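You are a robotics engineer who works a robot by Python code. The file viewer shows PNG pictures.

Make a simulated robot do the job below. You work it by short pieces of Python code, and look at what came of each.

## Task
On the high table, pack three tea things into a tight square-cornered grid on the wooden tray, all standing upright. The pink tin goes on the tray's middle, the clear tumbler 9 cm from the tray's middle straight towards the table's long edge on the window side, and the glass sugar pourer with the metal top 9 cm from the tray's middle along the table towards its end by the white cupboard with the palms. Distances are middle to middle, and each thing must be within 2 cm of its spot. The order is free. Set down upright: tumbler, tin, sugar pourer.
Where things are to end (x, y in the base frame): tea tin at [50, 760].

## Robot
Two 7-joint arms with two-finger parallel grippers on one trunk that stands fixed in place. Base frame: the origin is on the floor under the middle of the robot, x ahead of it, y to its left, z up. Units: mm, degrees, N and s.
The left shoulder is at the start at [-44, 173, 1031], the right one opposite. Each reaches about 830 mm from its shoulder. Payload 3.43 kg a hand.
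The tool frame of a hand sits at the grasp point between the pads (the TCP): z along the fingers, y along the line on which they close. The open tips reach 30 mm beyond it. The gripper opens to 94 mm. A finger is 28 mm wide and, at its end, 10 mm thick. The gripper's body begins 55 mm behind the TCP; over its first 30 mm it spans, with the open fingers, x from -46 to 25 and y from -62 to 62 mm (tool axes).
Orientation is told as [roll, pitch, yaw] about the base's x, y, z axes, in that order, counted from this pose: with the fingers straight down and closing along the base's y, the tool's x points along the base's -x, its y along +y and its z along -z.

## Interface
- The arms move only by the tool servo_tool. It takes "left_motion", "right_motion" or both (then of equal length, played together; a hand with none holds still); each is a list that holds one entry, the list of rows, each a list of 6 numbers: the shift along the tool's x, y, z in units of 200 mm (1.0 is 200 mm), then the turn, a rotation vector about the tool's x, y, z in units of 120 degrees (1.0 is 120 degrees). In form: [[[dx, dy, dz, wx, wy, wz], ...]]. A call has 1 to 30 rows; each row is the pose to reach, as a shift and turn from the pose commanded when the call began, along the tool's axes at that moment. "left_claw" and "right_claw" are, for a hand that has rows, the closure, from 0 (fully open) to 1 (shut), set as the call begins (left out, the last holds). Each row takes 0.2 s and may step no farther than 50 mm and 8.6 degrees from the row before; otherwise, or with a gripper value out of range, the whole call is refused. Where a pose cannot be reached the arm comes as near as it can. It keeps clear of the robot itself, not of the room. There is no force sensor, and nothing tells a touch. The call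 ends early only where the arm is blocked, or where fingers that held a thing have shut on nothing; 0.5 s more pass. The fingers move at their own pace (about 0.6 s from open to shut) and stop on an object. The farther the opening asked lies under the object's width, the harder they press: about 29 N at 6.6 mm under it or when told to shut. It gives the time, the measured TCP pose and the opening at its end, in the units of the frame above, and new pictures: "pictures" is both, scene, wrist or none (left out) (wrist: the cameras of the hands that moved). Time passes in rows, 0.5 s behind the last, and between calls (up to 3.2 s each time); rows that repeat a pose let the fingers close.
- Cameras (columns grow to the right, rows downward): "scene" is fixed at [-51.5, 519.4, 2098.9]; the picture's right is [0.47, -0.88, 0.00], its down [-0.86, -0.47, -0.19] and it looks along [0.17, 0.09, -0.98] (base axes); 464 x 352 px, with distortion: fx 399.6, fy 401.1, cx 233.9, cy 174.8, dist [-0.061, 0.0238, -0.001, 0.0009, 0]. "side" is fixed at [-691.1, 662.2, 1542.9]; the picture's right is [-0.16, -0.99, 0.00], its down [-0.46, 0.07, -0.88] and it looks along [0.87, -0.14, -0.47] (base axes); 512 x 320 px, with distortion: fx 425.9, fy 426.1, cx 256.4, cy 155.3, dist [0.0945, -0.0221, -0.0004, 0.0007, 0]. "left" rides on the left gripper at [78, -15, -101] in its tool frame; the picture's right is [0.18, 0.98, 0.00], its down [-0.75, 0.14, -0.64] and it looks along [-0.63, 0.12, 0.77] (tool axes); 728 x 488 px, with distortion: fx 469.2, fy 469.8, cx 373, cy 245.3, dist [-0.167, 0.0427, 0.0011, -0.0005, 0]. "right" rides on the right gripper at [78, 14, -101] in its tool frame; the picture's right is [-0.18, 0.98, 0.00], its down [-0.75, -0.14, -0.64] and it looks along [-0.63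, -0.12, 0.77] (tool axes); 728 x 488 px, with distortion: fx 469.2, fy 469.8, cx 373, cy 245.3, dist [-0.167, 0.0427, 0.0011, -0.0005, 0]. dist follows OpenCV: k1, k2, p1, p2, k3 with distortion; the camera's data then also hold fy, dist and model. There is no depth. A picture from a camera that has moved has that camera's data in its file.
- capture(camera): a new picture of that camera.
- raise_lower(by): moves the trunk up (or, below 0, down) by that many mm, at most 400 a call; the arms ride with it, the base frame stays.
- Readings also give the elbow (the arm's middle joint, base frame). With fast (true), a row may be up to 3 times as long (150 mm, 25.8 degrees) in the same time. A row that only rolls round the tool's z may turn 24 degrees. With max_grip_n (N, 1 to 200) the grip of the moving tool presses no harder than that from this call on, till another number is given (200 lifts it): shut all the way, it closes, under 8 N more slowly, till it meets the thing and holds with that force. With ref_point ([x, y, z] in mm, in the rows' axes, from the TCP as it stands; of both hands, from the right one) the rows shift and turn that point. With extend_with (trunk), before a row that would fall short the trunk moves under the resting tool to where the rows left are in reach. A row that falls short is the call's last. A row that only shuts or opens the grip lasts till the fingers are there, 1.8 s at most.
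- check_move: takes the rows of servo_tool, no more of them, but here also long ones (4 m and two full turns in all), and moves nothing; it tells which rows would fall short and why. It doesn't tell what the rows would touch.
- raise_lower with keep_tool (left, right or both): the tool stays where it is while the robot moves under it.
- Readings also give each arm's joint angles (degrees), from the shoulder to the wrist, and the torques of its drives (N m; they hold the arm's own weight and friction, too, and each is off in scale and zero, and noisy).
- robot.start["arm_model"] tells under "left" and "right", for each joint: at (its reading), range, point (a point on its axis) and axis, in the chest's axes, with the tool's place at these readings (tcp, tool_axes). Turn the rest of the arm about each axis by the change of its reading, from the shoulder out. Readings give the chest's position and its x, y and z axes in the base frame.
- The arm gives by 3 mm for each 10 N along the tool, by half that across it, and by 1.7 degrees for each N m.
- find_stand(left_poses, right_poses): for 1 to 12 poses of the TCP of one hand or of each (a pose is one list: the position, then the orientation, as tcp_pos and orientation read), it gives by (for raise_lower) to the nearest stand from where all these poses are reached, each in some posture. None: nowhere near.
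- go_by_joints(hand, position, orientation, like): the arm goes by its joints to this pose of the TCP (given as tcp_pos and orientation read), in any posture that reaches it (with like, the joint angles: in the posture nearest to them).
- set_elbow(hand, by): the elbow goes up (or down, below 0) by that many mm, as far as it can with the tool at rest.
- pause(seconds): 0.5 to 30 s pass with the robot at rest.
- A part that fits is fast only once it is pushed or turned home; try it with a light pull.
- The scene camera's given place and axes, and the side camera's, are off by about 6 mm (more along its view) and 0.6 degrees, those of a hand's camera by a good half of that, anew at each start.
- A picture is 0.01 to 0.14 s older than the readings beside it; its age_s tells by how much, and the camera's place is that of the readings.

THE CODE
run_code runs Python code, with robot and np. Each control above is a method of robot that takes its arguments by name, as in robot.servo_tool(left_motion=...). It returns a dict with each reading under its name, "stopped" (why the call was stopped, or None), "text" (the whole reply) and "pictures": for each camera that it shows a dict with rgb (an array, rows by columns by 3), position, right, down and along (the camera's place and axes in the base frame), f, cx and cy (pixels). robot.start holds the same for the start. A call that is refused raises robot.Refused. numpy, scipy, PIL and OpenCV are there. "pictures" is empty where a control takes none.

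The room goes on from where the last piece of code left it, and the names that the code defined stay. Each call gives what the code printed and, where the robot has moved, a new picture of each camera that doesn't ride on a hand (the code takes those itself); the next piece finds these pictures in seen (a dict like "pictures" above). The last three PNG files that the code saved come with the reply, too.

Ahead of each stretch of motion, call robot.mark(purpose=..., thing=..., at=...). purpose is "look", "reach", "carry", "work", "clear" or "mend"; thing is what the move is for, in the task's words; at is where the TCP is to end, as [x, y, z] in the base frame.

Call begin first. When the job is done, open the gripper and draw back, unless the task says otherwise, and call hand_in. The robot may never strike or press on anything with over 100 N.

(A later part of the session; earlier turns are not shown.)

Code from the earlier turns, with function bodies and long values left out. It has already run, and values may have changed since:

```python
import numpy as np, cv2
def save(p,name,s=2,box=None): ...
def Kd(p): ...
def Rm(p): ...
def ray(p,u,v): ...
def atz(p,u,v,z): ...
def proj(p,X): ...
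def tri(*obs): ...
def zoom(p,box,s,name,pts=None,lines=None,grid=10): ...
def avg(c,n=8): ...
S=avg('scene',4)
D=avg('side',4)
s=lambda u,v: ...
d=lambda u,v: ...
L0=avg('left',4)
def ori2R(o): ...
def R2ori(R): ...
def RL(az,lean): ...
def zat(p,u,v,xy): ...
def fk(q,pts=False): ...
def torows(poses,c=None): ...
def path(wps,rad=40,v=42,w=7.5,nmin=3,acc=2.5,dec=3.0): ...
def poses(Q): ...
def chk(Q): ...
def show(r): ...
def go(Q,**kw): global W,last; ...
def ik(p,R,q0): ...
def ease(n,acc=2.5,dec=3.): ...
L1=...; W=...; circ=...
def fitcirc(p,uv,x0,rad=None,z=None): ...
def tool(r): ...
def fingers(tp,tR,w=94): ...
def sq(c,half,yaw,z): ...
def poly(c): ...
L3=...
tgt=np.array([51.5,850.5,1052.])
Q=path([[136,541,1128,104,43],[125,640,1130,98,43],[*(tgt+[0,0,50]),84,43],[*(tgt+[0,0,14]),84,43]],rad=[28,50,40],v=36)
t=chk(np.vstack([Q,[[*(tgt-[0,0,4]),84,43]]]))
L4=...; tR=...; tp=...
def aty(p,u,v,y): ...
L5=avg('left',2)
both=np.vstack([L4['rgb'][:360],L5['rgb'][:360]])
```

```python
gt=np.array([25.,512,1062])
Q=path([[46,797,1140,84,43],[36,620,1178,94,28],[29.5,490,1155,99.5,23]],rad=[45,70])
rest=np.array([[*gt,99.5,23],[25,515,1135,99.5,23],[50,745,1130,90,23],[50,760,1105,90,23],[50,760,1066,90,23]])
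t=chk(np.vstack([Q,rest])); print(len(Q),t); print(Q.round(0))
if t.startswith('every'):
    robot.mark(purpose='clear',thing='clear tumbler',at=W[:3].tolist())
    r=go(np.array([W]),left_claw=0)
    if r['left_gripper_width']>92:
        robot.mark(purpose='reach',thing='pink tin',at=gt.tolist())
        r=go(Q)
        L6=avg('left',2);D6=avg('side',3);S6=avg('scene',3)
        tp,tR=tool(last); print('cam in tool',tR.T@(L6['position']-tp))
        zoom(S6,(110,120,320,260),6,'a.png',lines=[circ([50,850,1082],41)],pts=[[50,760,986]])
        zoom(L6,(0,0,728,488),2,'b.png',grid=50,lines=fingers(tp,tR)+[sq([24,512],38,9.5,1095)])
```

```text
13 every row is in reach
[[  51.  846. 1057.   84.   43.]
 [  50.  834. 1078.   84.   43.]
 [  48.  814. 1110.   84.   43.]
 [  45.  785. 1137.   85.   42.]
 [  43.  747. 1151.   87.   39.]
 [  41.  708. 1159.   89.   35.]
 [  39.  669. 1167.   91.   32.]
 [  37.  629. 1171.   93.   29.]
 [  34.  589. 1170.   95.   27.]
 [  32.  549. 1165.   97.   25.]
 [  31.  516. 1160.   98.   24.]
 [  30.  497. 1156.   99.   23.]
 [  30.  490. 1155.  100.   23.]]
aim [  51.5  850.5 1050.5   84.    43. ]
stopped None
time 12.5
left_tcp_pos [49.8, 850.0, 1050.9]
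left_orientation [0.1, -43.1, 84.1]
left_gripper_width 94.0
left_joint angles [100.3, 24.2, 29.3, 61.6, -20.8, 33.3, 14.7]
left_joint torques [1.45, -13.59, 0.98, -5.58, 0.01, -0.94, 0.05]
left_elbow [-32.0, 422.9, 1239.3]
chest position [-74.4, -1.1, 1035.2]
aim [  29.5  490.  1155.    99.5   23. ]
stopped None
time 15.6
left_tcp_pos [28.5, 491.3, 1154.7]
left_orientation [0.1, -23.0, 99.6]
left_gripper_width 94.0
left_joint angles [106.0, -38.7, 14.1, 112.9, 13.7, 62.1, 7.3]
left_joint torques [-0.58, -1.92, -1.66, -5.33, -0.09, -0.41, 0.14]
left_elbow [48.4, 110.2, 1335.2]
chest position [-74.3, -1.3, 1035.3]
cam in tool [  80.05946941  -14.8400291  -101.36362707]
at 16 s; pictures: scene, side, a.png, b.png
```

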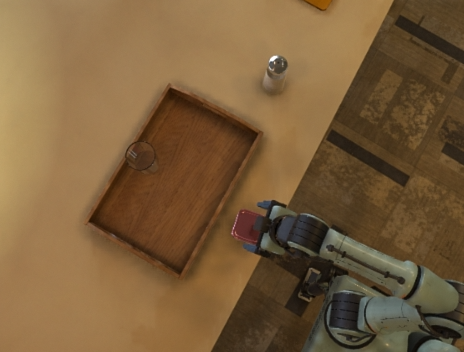

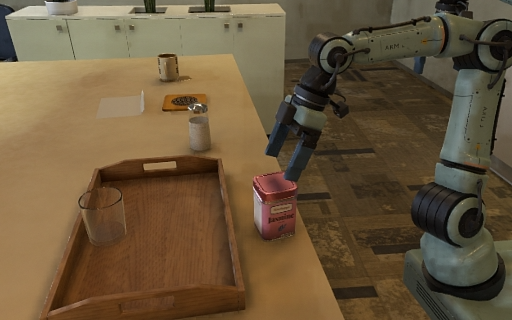

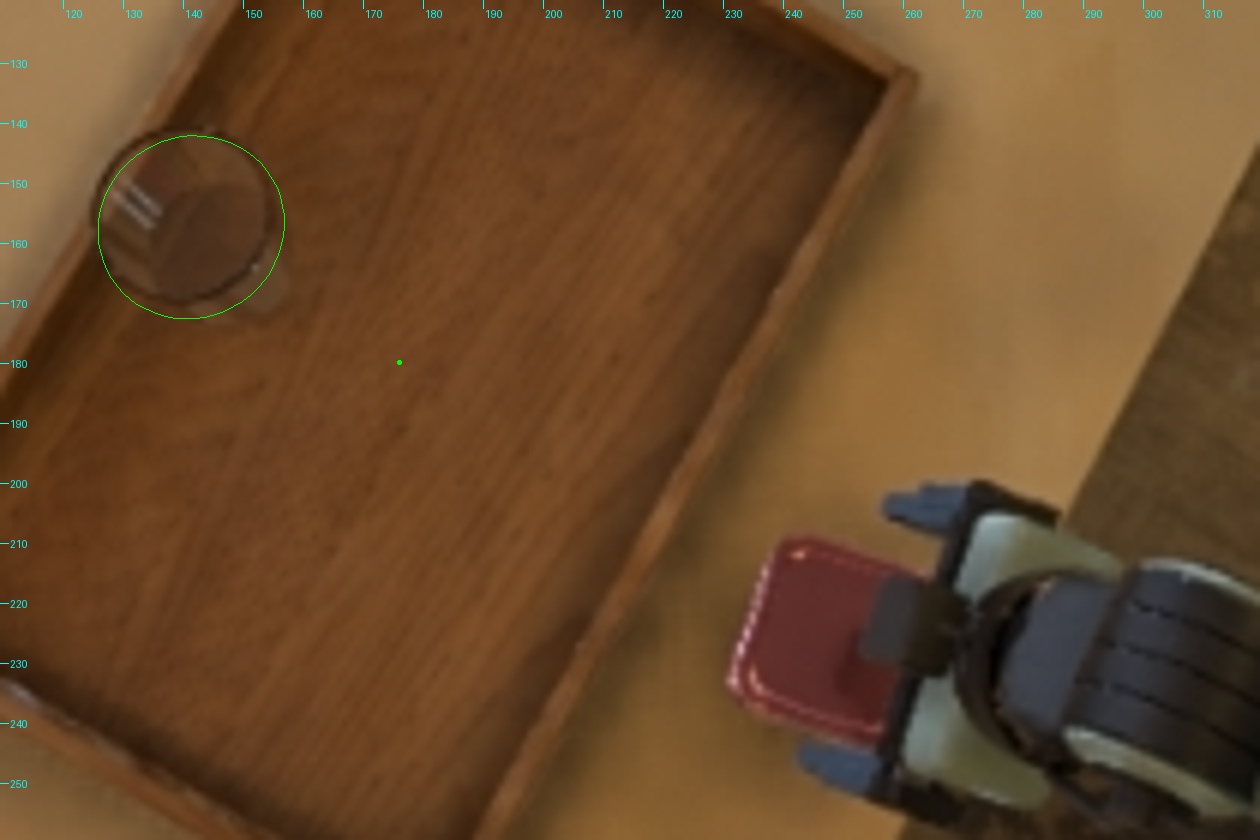

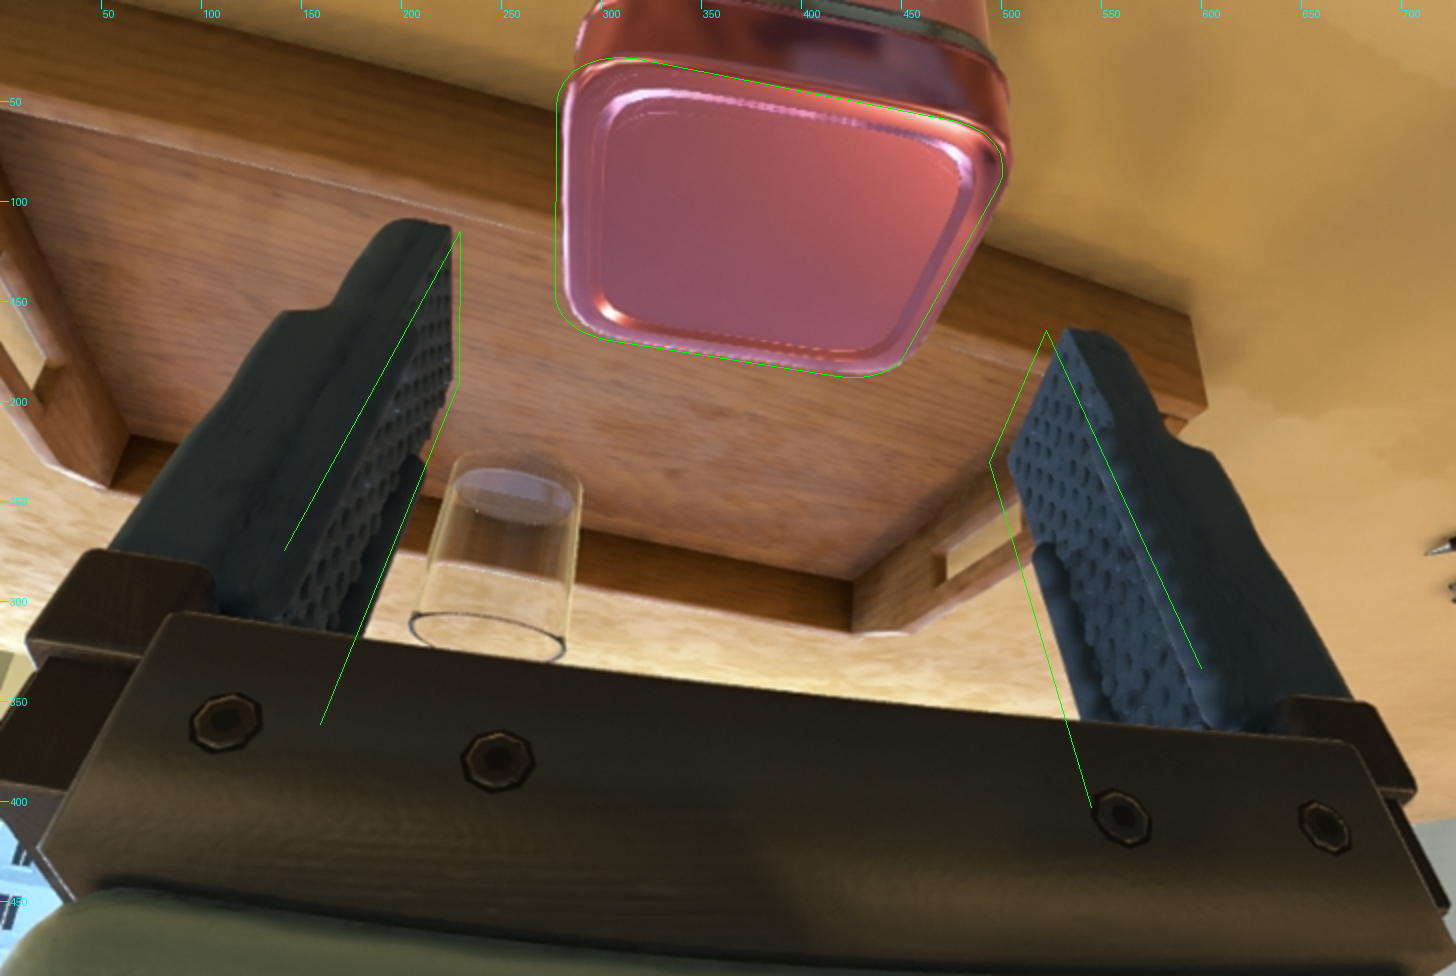

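```python
uv=np.array([(409,622),(430,612),(470,611),(520,621),(555,636),(566,650),(545,662),(420,640)])/2-.5
print('tumbler by hand cam',fitcirc(L6,uv,[50,850,1082,40.5],rad=40.5))
print('tri',tri((S6,139.3,155.2),(L6,243.3,317.5)))
gt=np.array([24.2,511.5,1062])
Q=path([[*gt,99.5,23]],v=28)
robot.mark(purpose='reach',thing='pink tin',at=gt.tolist())
r=go(Q)
if not r['stopped'] and np.linalg.norm(np.array(r['left_tcp_pos'])-gt)<5:
    r=go(np.array([W]),left_claw=1,max_grip_n=20)
    L7=avg('left',2);D7=avg('side',3)
    zoom(L7,(0,0,728,488),1,'b.png',lines=[sq([23,512],38,9.5,1095),sq([23,512],38,9.5,979)],grid=50)
    zoom(D7,(205,90,345,250),6,'c.png')
```

```text
tumbler by hand cam (array([  46.4,  856.4, 1078. ,   40.5]), np.float64(0.6))
tri (array([  49.7,  859.3, 1076.1]), [3.2, 3.2])
aim [  24.2  511.5 1062.    99.5   23. ]
stopped None
time 17.5
left_tcp_pos [22.2, 510.5, 1062.5]
left_orientation [0.1, -23.0, 99.6]
left_gripper_width 94.0
left_joint angles [107.0, -32.3, 19.5, 125.3, 14.8, 42.9, 7.2]
left_joint torques [-0.84, -2.71, -1.84, -5.01, 0.03, -0.6, 0.05]
left_elbow [46.4, 146.0, 1344.7]
chest position [-74.2, -1.2, 1035.6]
aim [  24.2  511.5 1062.    99.5   23. ]
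stopped None
time 19.1
left_tcp_pos [22.7, 510.5, 1062.4]
left_orientation [0.2, -23.0, 99.5]
left_gripper_width 85.5
left_joint angles [107.0, -32.3, 19.6, 125.2, 14.7, 43.0, 7.3]
left_joint torques [-0.47, -2.64, -1.78, -5.18, -0.04, -0.49, 0.11]
left_elbow [44.8, 143.5, 1341.5]
chest position [-74.1, -1.2, 1035.6]
at 19 s; pictures: scene, side, b.png, c.png
```

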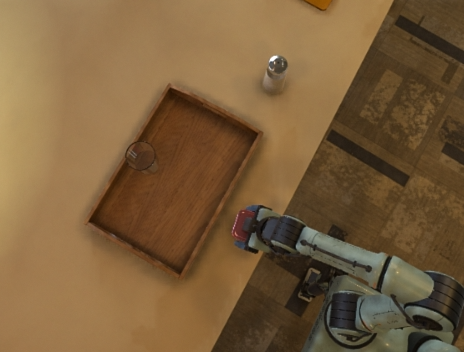

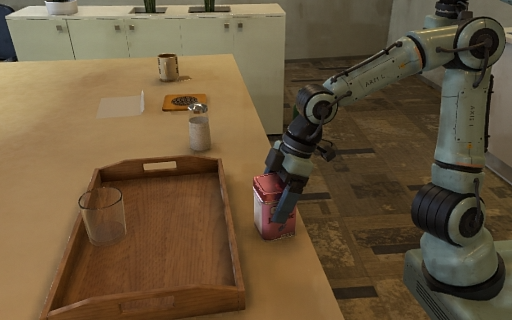

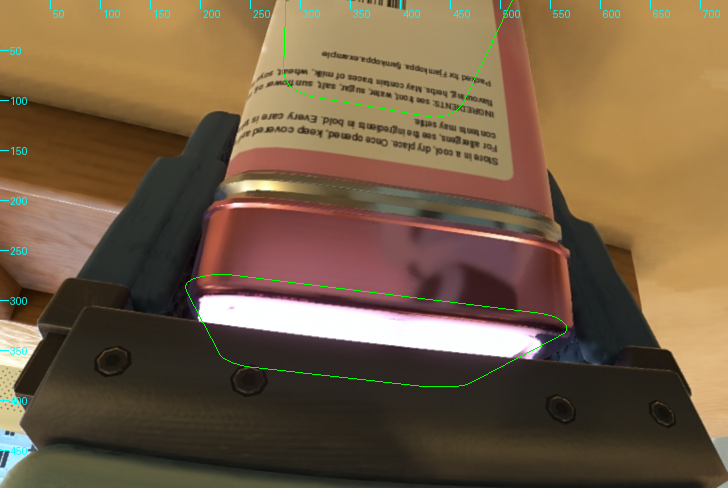

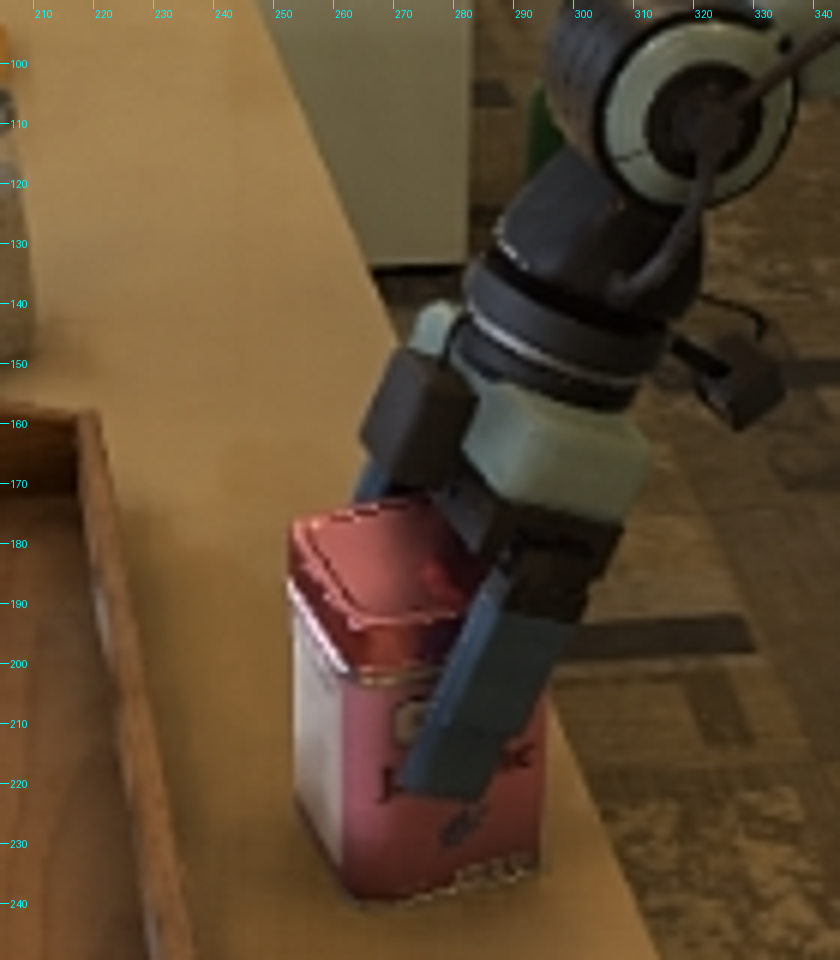

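```python
tt=np.array([51.5,760.5,1069.])
Q=path([[24.5,513,1142,99.5,23],[50,748,1134,90,23],[*(tt+[0,0,14]),90,23]],rad=[30,42],v=36)
t=chk(np.vstack([Q,[[*(tt-[0,0,3]),90,23]]])); print(len(Q),t); print(Q.round(0))
if t.startswith('every'):
    robot.mark(purpose='carry',thing='pink tin',at=tt.tolist())
    r=go(Q)
    L8=avg('left',2);D8=avg('side',3);S8=avg('scene',3)
    zoom(S8,(110,120,240,240),7,'a.png',lines=[sq([50,760],38.5,0,1119)])
    save(np.vstack([L7['rgb'][:400],L8['rgb'][:400]]),'b.png',1)
    zoom(D8,(60,110,220,270),6,'c.png',lines=[sq([50,760],38.5,0,1119),sq([50,760],37.5,0,1001)])
```

```text
13 every row is in reach
[[  24.  512. 1069.  100.   23.]
 [  24.  512. 1089.  100.   23.]
 [  25.  513. 1121.   99.   23.]
 [  27.  537. 1141.   99.   23.]
 [  31.  571. 1140.   97.   23.]
 [  34.  604. 1139.   96.   23.]
 [  38.  638. 1138.   94.   23.]
 [  42.  672. 1137.   93.   23.]
 [  45.  705. 1135.   92.   23.]
 [  49.  737. 1126.   91.   23.]
 [  51.  754. 1105.   90.   23.]
 [  51.  759. 1088.   90.   23.]
 [  52.  760. 1083.   90.   23.]]
aim [  51.5  760.5 1083.    90.    23. ]
stopped None
time 22.4
left_tcp_pos [48.3, 761.9, 1082.2]
left_orientation [0.4, -23.2, 90.2]
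left_gripper_width 85.5
left_joint angles [98.9, 15.8, 26.5, 61.7, -12.4, 60.7, 16.1]
left_joint torques [0.3, -13.16, 0.23, -6.59, -0.16, -0.66, 0.1]
left_elbow [-18.9, 387.9, 1271.6]
chest position [-74.2, -1.0, 1035.5]
at 22 s; pictures: scene, side, a.png, b.png, c.png
```

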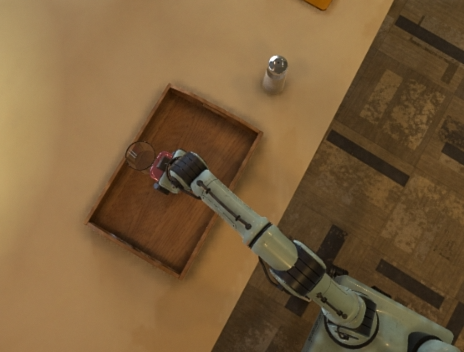

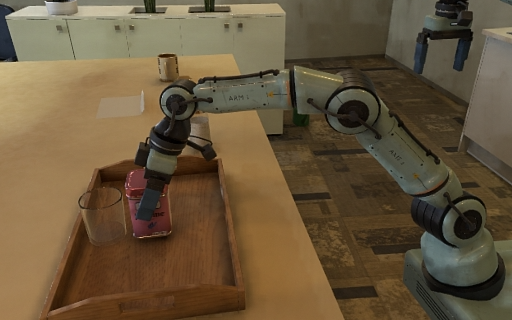

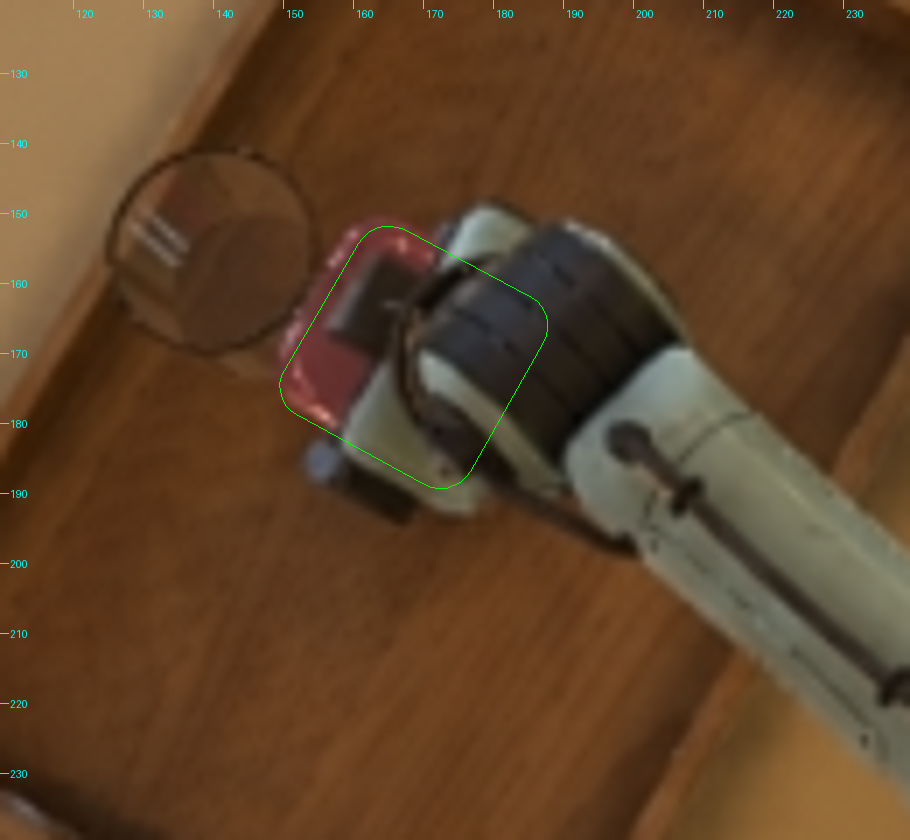

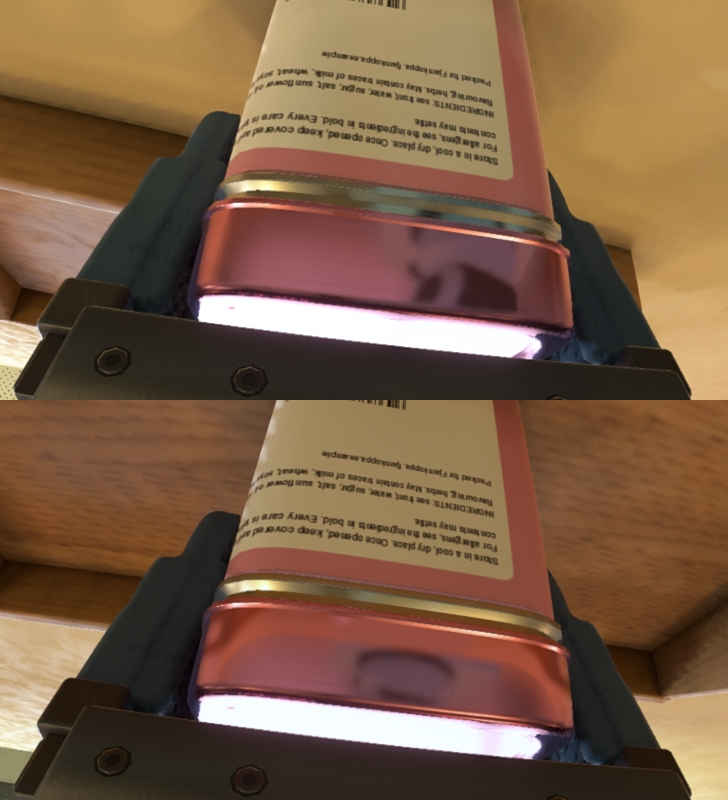

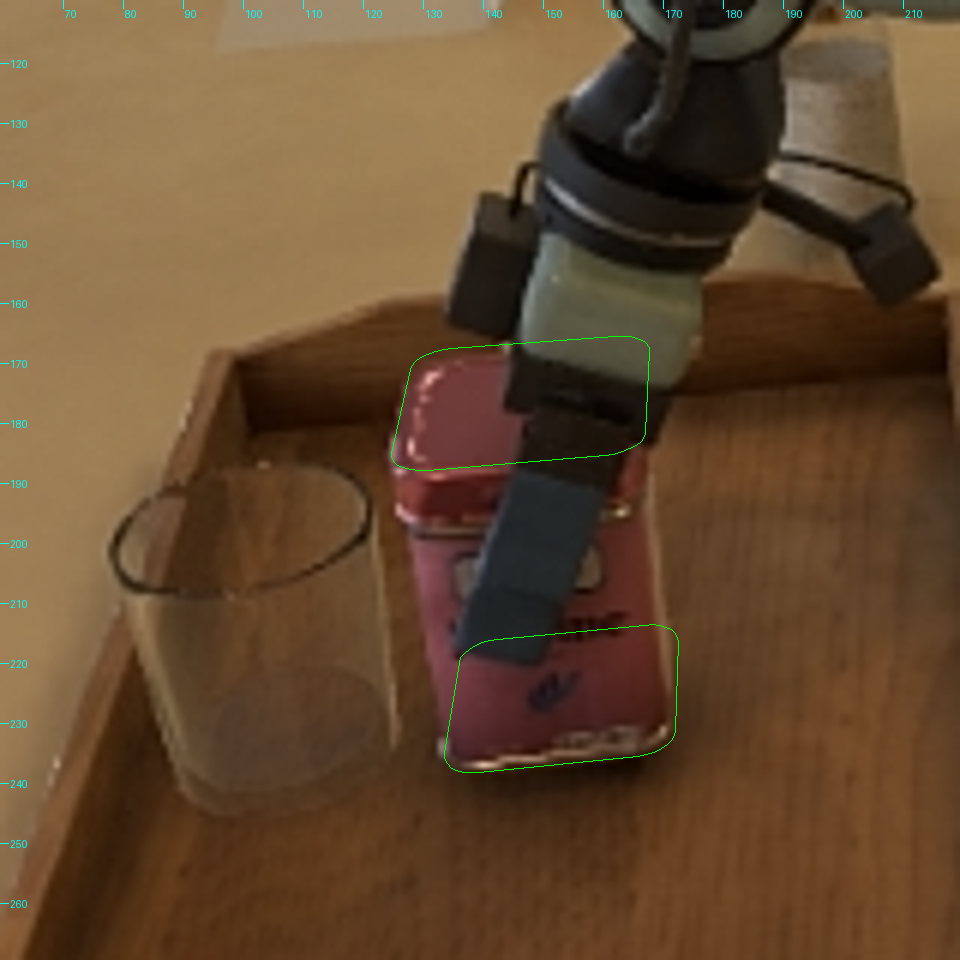

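```python
r=go(path([[51,760.5,1069,90,23]],nmin=4,v=10))
tp0,tR0=tool(robot.start)
def infinger(u,v,y):
    o,rr=ray(L0,u/2-.5,v/2-.5); o=tR0.T@(o-tp0); rr=tR0.T@rr; return (o+rr*(y-o[1])/rr[1]).round(1)
print('tip',infinger(1068,329,47.5),infinger(1010,458,47.5),infinger(450,226,-47.5),infinger(450,380,-47.5))
print('rib',infinger(1035,547,44),infinger(1100,427,44),infinger(423,460,-44),infinger(415,320,-44))
print('step',infinger(1212,453,62),infinger(283,312,-62))
print('sugar cap',tri((S,277.8,64),(D,197.5,107.5),(L0,688,350)))
print('sugar level',tri((S,276.2,69.5),(D,198.5,119.5),(L0,673,321)))
print('widths',np.linalg.norm(atz(D,188.5,120,1068)-atz(D,208.4,120,1068)),np.linalg.norm(atz(D,189,145,985)-atz(D,211,145,985)),np.linalg.norm(atz(S,268,64,1102)-atz(S,287.5,64,1102)))
for l in (38,40,42,44,46):
    print(l,[robot.find_stand(left_poses=[(np.array([443,648,z])-22*RL(45,l)[:,2]).tolist()+[0,-l,45]])['by'] for z in (1072,1120,1150,1170)])
```

```text
aim [  51.   760.5 1069.    90.    23. ]
stopped None
time 23.6
left_tcp_pos [49.7, 760.6, 1071.4]
left_orientation [0.3, -23.2, 90.1]
left_gripper_width 85.5
left_joint angles [98.8, 15.6, 26.2, 64.1, -12.5, 58.4, 16.6]
left_joint torques [0.61, -11.57, 0.24, -5.37, 0.09, -0.29, 0.02]
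left_elbow [-18.6, 386.7, 1273.9]
chest position [-74.2, -1.2, 1035.5]
tip [16.8 47.5 25.9] [-9.4 47.5 26.1] [ 16.6 -47.5  25.2] [-10.5 -47.5  25.4]
rib [-5.9 44.  -0.7] [17.1 44.  -1.6] [ -3.8 -44.   -3.3] [ 18.7 -44.   -4.8]
step [16.1 62.  -1.5] [ 14.8 -62.   -1.1]
sugar cap (array([ 435.7,  651.9, 1107.4]), [5.5, 2.4, 5.1])
sugar level (array([ 436. ,  652.2, 1068.5]), [7.3, 2.3, 8.1])
widths 56.071348072729 64.43896782079186 52.72127036387969
38 [0.0, None, None, None]
40 [0.0, None, None, None]
42 [0.0, 0.0, None, None]
44 [0.0, 0.0, None, None]
46 [0.0, 0.0, 0.0, None]
at 24 s; pictures: scene, side
```

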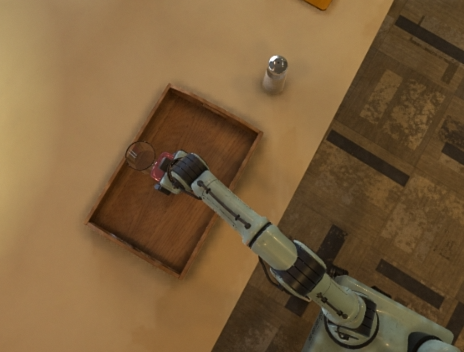

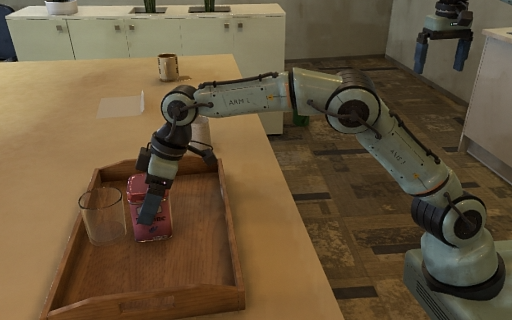

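```python
gs=np.array([441.,650,1071]); ln=47; pre=gs-100*RL(48,ln)[:,2]
Q=path([[51,722,1178,90,23],[*(pre-40*RL(48,ln)[:,2]),52,44],[*pre,48,ln]],rad=[40,60])
rest=np.array([[*(gs+[4,4,0]),48,ln],[*(gs+[2,2,25]),48,ln],[410,635,1160,50,ln],[200,715,1160,85,ln],[146,755,1150,90,ln],[144,760,1076,90,ln],[144,690,1180,90,ln]])
t=chk(np.vstack([Q,rest])); print(len(Q),t); print(Q.round(0))
if t.startswith('every'):
    robot.mark(purpose='clear',thing='pink tin',at=W[:3].tolist())
    r=go(np.array([W]),left_claw=0)
    if r['left_gripper_width']>92:
        robot.mark(purpose='reach',thing='glass sugar pourer',at=gs.tolist())
        r=go(Q)
        L9=avg('left',2);D9=avg('side',3);S9=avg('scene',3)
        tp,tR=tool(last); print('cam in tool',tR.T@(L9['position']-tp))
        zoom(S9,(110,40,340,220),5,'a.png',lines=[circ([50,850,1082],41),sq([50,760],38.5,0,1107)]+fingers(tp,tR))
        zoom(L9,(0,0,728,488),2,'b.png',grid=50,lines=fingers(tp,tR)+[circ([441,650,1068],28),circ([441,650,1100],26)])
        zoom(D9,(170,60,280,170),8,'c.png',lines=fingers(tp,tR)+[circ([441,650,1068],28),circ([441,650,980],32)])
```

```text
15 every row is in reach
[[  51.  758. 1076.   90.   23.]
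 [  51.  750. 1099.   90.   23.]
 [  51.  737. 1134.   90.   23.]
 [  60.  721. 1168.   89.   24.]
 [  93.  703. 1177.   85.   26.]
 [ 129.  686. 1175.   81.   28.]
 [ 165.  670. 1174.   77.   30.]
 [ 201.  653. 1173.   72.   33.]
 [ 236.  637. 1171.   68.   35.]
 [ 272.  620. 1170.   64.   37.]
 [ 308.  603. 1169.   60.   40.]
 [ 345.  589. 1166.   55.   42.]
 [ 375.  585. 1156.   51.   45.]
 [ 389.  592. 1144.   49.   47.]
 [ 392.  596. 1139.   48.   47.]]
aim [  51.   760.5 1069.    90.    23. ]
stopped None
time 24.2
left_tcp_pos [49.5, 760.6, 1069.1]
left_orientation [0.3, -23.1, 90.1]
left_gripper_width 94.2
left_joint angles [98.8, 15.7, 26.2, 64.3, -12.4, 58.2, 16.6]
left_joint torques [0.89, -12.87, 0.16, -5.34, -0.09, -0.56, 0.1]
left_elbow [-18.9, 389.5, 1273.0]
chest position [-74.2, -1.2, 1035.5]
aim [ 392.1  595.6 1139.2   48.    47. ]
stopped None
time 27.7
left_tcp_pos [389.4, 597.4, 1136.9]
left_orientation [0.4, -46.7, 47.8]
left_gripper_width 94.2
left_joint angles [79.7, 8.9, 54.8, 80.2, -48.6, 38.2, 36.4]
left_joint torques [-1.94, -9.86, 1.72, -5.77, -0.33, -0.86, 0.09]
left_elbow [29.7, 340.8, 1296.6]
chest position [-74.2, -1.2, 1035.5]
cam in tool [  77.69836097  -16.16143403 -101.37644082]
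at 28 s; pictures: scene, side, a.png, b.png, c.png
```

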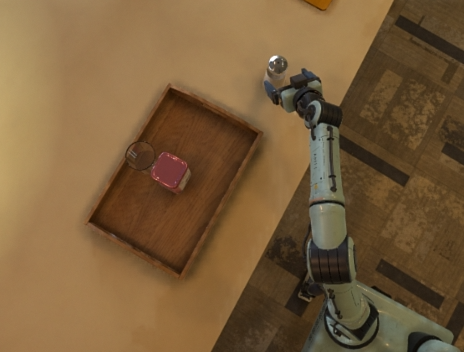

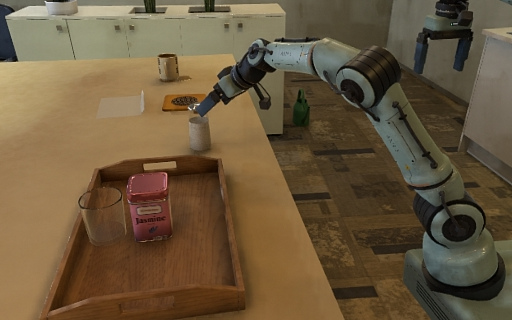

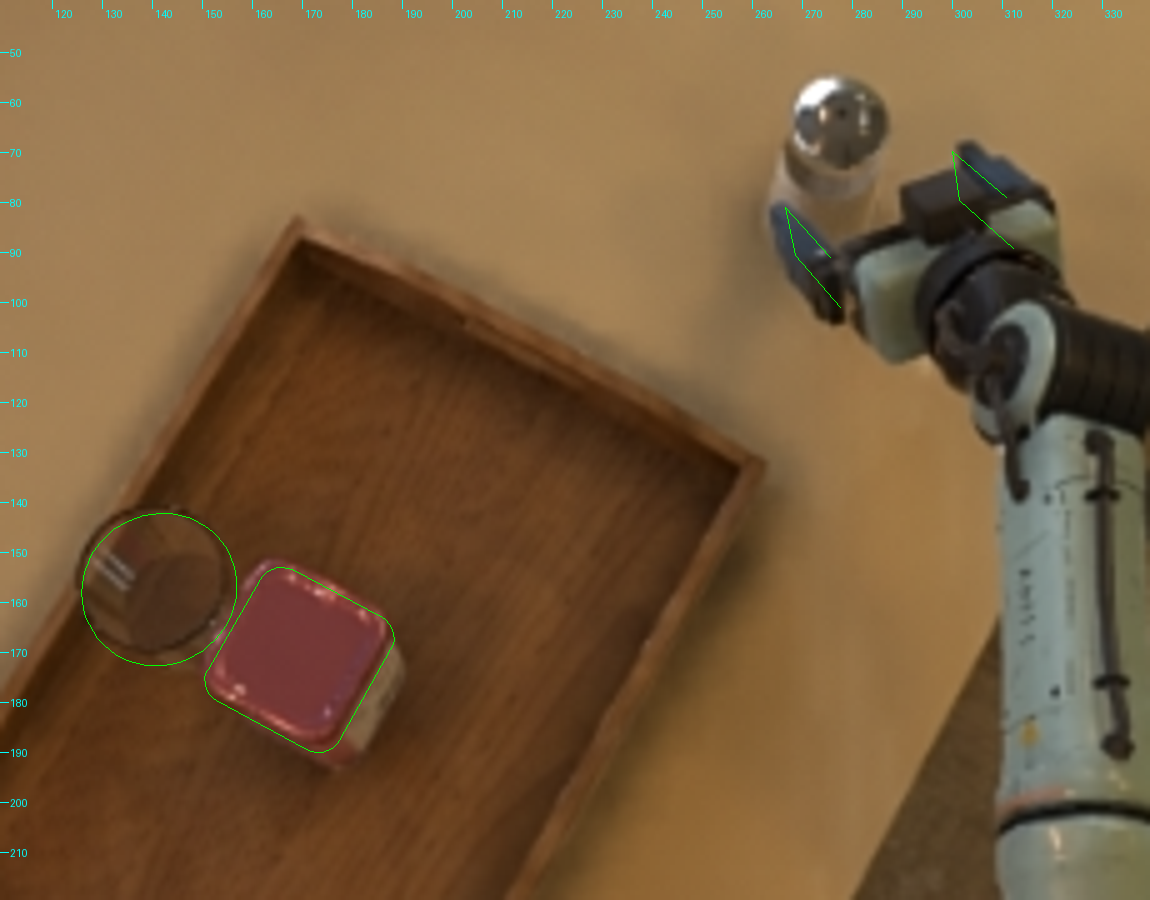

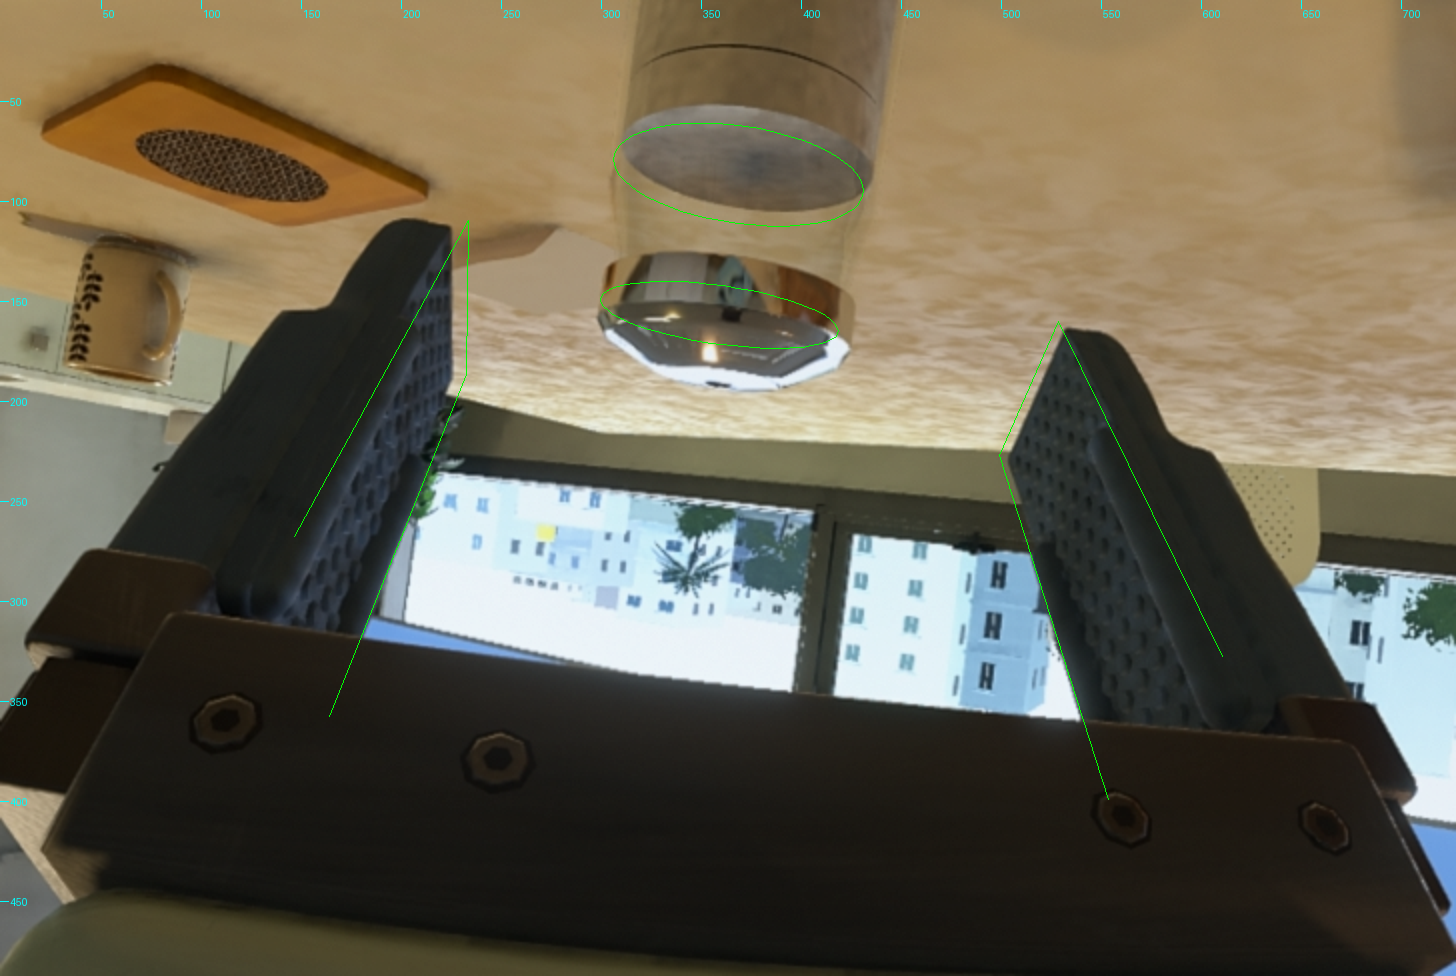

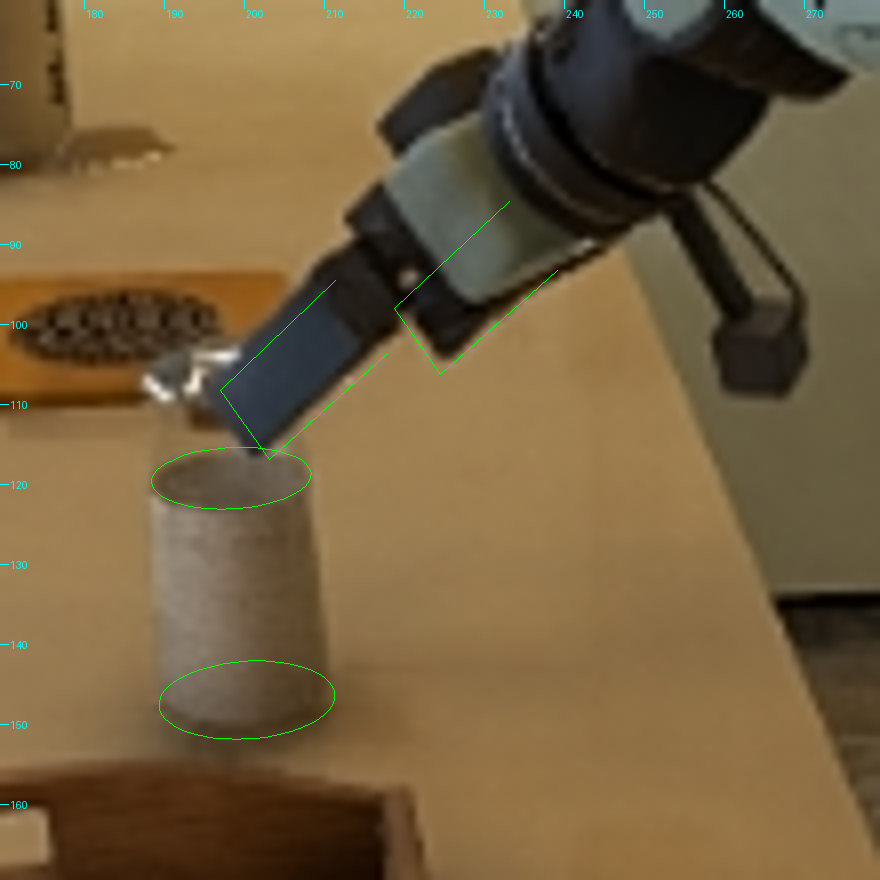

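```python
print(tri((S9,277.9,62),(L9,358.5,191.5)))
print(tri((S9,276.2,69.5),(L9,373.5,78.5)))
L9c=dict(L9); L9c['position']=L9['position']+tR@np.array([-3.3,0,4.3])
print('corr',tri((S9,277.9,62.8),(L9c,358.5,191.5)))
for p in (L9,L9c):
    X,_=tri((S9,277.9,62.4),(p,358.5,191.5))
    def wid(a,b):
        o,r1=ray(p,a[0]/2,a[1]/2);o,r2=ray(p,b[0]/2,b[1]/2); dist=np.linalg.norm((X-o)[:2])
        P1=o+r1*dist/np.linalg.norm(r1[:2]);P2=o+r2*dist/np.linalg.norm(r2[:2]); return np.linalg.norm((P1-P2)[:2]).round(1),((P1+P2)/2).round(1)
    print('cap',wid((599,300),(854,330)),'neck',wid((614,245),(846,270)),'level',wid((614,140),(881,170)),'low',wid((628,10),(898,40)))
```

```text
(array([ 442.5,  652.9, 1114.2]), [1.1, 1.1])
(array([ 445.5,  654.5, 1060.5]), [2.4, 2.4])
corr (array([ 440.9,  651.4, 1114.7]), [0.3, 0.3])
cap (np.float64(56.3), array([ 439.7,  651.2, 1099. ])) neck (np.float64(51.6), array([ 440.6,  650.9, 1085.9])) level (np.float64(60.5), array([ 439.6,  650.9, 1061.6])) low (np.float64(63.1), array([ 440. ,  650.3, 1028.8]))
cap (np.float64(54.8), array([ 440. ,  651. , 1099.8])) neck (np.float64(50.3), array([ 440.9,  650.7, 1087.1])) level (np.float64(58.9), array([ 440. ,  650.6, 1063.4])) low (np.float64(61.4), array([ 440.3,  650.1, 1031.5]))
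at 28 s; pictures: none, as the robot has not moved
```

```python
gs=np.array([442.,650.5,1071])-13*RL(48,ln)[:,2]
Q=path([[*gs,48,ln]],v=28); print(chk(Q))
robot.mark(purpose='reach',thing='glass sugar pourer',at=gs.tolist())
r=go(Q)
if not r['stopped'] and np.linalg.norm(np.array(r['left_tcp_pos'])-gs)<5:
    r=go(np.array([W]),left_claw=1,max_grip_n=22)
    L10=avg('left',2);D10=avg('side',3);S10=avg('scene',3)
    zoom(S10,(240,35,340,125),8,'a.png')
    zoom(L10,(0,0,728,488),1,'b.png',grid=50)
    zoom(D10,(170,60,280,170),8,'c.png')
```

```text
every row is in reach
aim [ 435.6  643.4 1079.9   48.    47. ]
stopped None
time 29.5
left_tcp_pos [433.1, 643.7, 1080.6]
left_orientation [0.1, -47.0, 48.0]
left_gripper_width 94.2
left_joint angles [66.8, 24.9, 48.2, 68.0, -62.7, 39.8, 40.0]
left_joint torques [-2.18, -13.27, 2.7, -5.2, -0.24, -0.62, 0.06]
left_elbow [68.6, 394.7, 1239.5]
chest position [-74.2, -1.2, 1035.5]
aim [ 435.6  643.4 1079.9   48.    47. ]
stopped None
time 30.8
left_tcp_pos [433.5, 643.4, 1080.6]
left_orientation [0.1, -46.9, 47.9]
left_gripper_width 60.2
left_joint angles [66.7, 24.9, 48.2, 68.0, -62.7, 39.9, 40.0]
left_joint torques [-1.85, -13.44, 2.47, -5.12, -0.33, -0.6, 0.1]
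left_elbow [68.6, 394.7, 1239.5]
chest position [-74.1, -1.2, 1035.5]
at 31 s; pictures: scene, side, a.png, b.png, c.png
```

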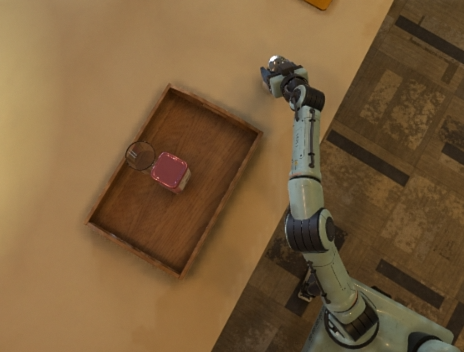

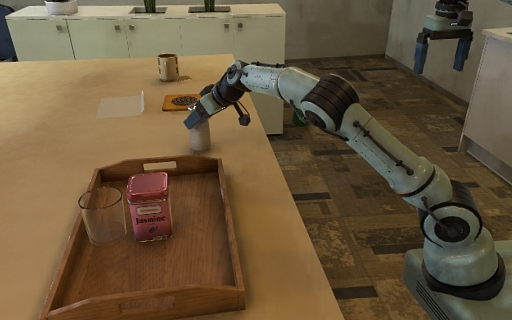

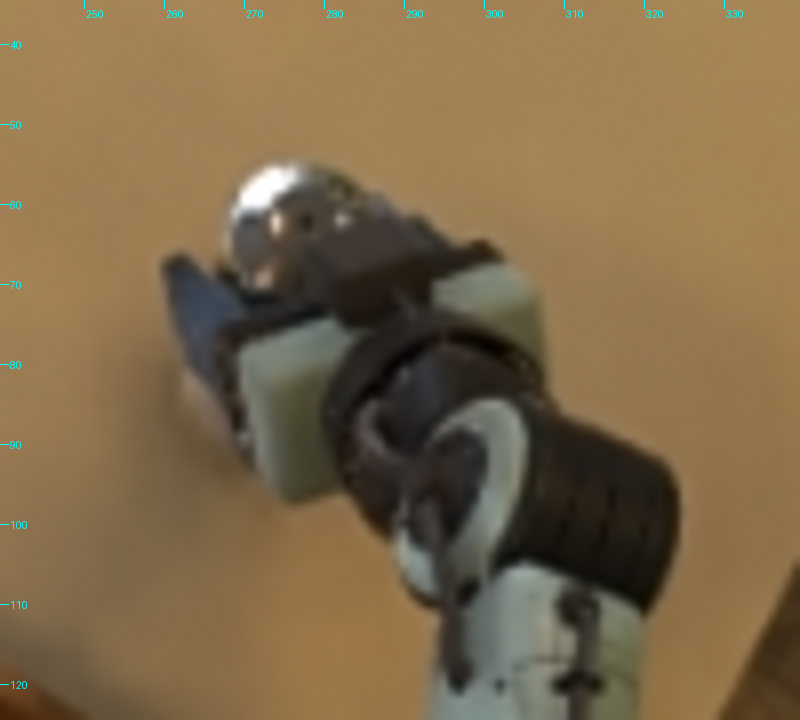

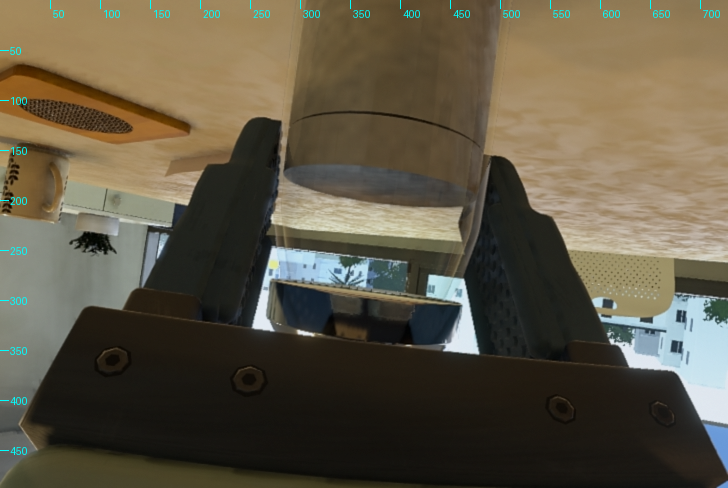

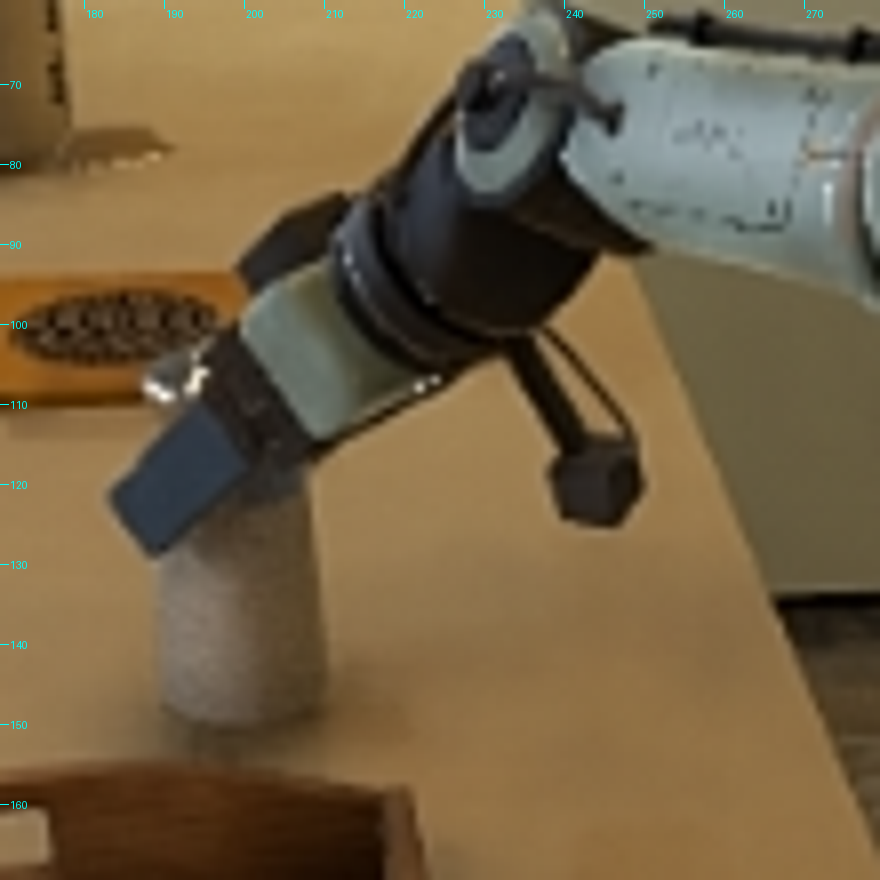

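```python
print('end wall top',zat(D,155,157.3,[272,760]))
ts=np.array([145,751,1087.])
Q=path([[424,636,1174,48,ln],[166,745,1174,88,ln],[151,751,1102,90,ln]],rad=[45,45],v=36)
t=chk(np.vstack([Q,[[*(ts-[0,0,3]),90,ln]]])); print(len(Q),t); print(Q.round(0))
if t.startswith('every'):
    robot.mark(purpose='carry',thing='glass sugar pourer',at=ts.tolist())
    r=go(Q)
    L11=avg('left',2);D11=avg('side',3);S11=avg('scene',3)
    zoom(S11,(130,100,240,210),8,'a.png',lines=[circ([140,760,1125],27.5)])
    save(np.vstack([L10['rgb'][:380],L11['rgb'][:420]]),'b.png',1.5)
    zoom(D11,(60,90,220,260),6,'c.png')
```

```text
end wall top 1044.204572724181
15 every row is in reach
[[ 435.  643. 1087.   48.   47.]
 [ 432.  641. 1107.   48.   47.]
 [ 428.  639. 1139.   48.   47.]
 [ 410.  643. 1167.   50.   47.]
 [ 379.  655. 1174.   55.   47.]
 [ 347.  668. 1174.   60.   47.]
 [ 316.  682. 1174.   65.   47.]
 [ 284.  695. 1174.   70.   47.]
 [ 252.  709. 1174.   75.   47.]
 [ 221.  722. 1174.   80.   47.]
 [ 189.  735. 1171.   84.   47.]
 [ 164.  746. 1151.   88.   47.]
 [ 156.  749. 1124.   89.   47.]
 [ 152.  751. 1108.   90.   47.]
 [ 151.  751. 1102.   90.   47.]]
aim [ 151.  751. 1102.   90.   47.]
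stopped None
time 34.3
left_tcp_pos [149.5, 750.8, 1101.9]
left_orientation [0.1, -47.2, 89.7]
left_gripper_width 60.2
left_joint angles [99.2, 7.1, 41.8, 82.4, -50.3, 36.4, 57.2]
left_joint torques [-0.41, -11.94, 0.58, -7.24, -0.68, -1.0, 0.14]
left_elbow [-0.2, 344.9, 1303.1]
chest position [-73.9, -0.8, 1035.6]
at 34 s; pictures: scene, side, a.png, b.png, c.png
```

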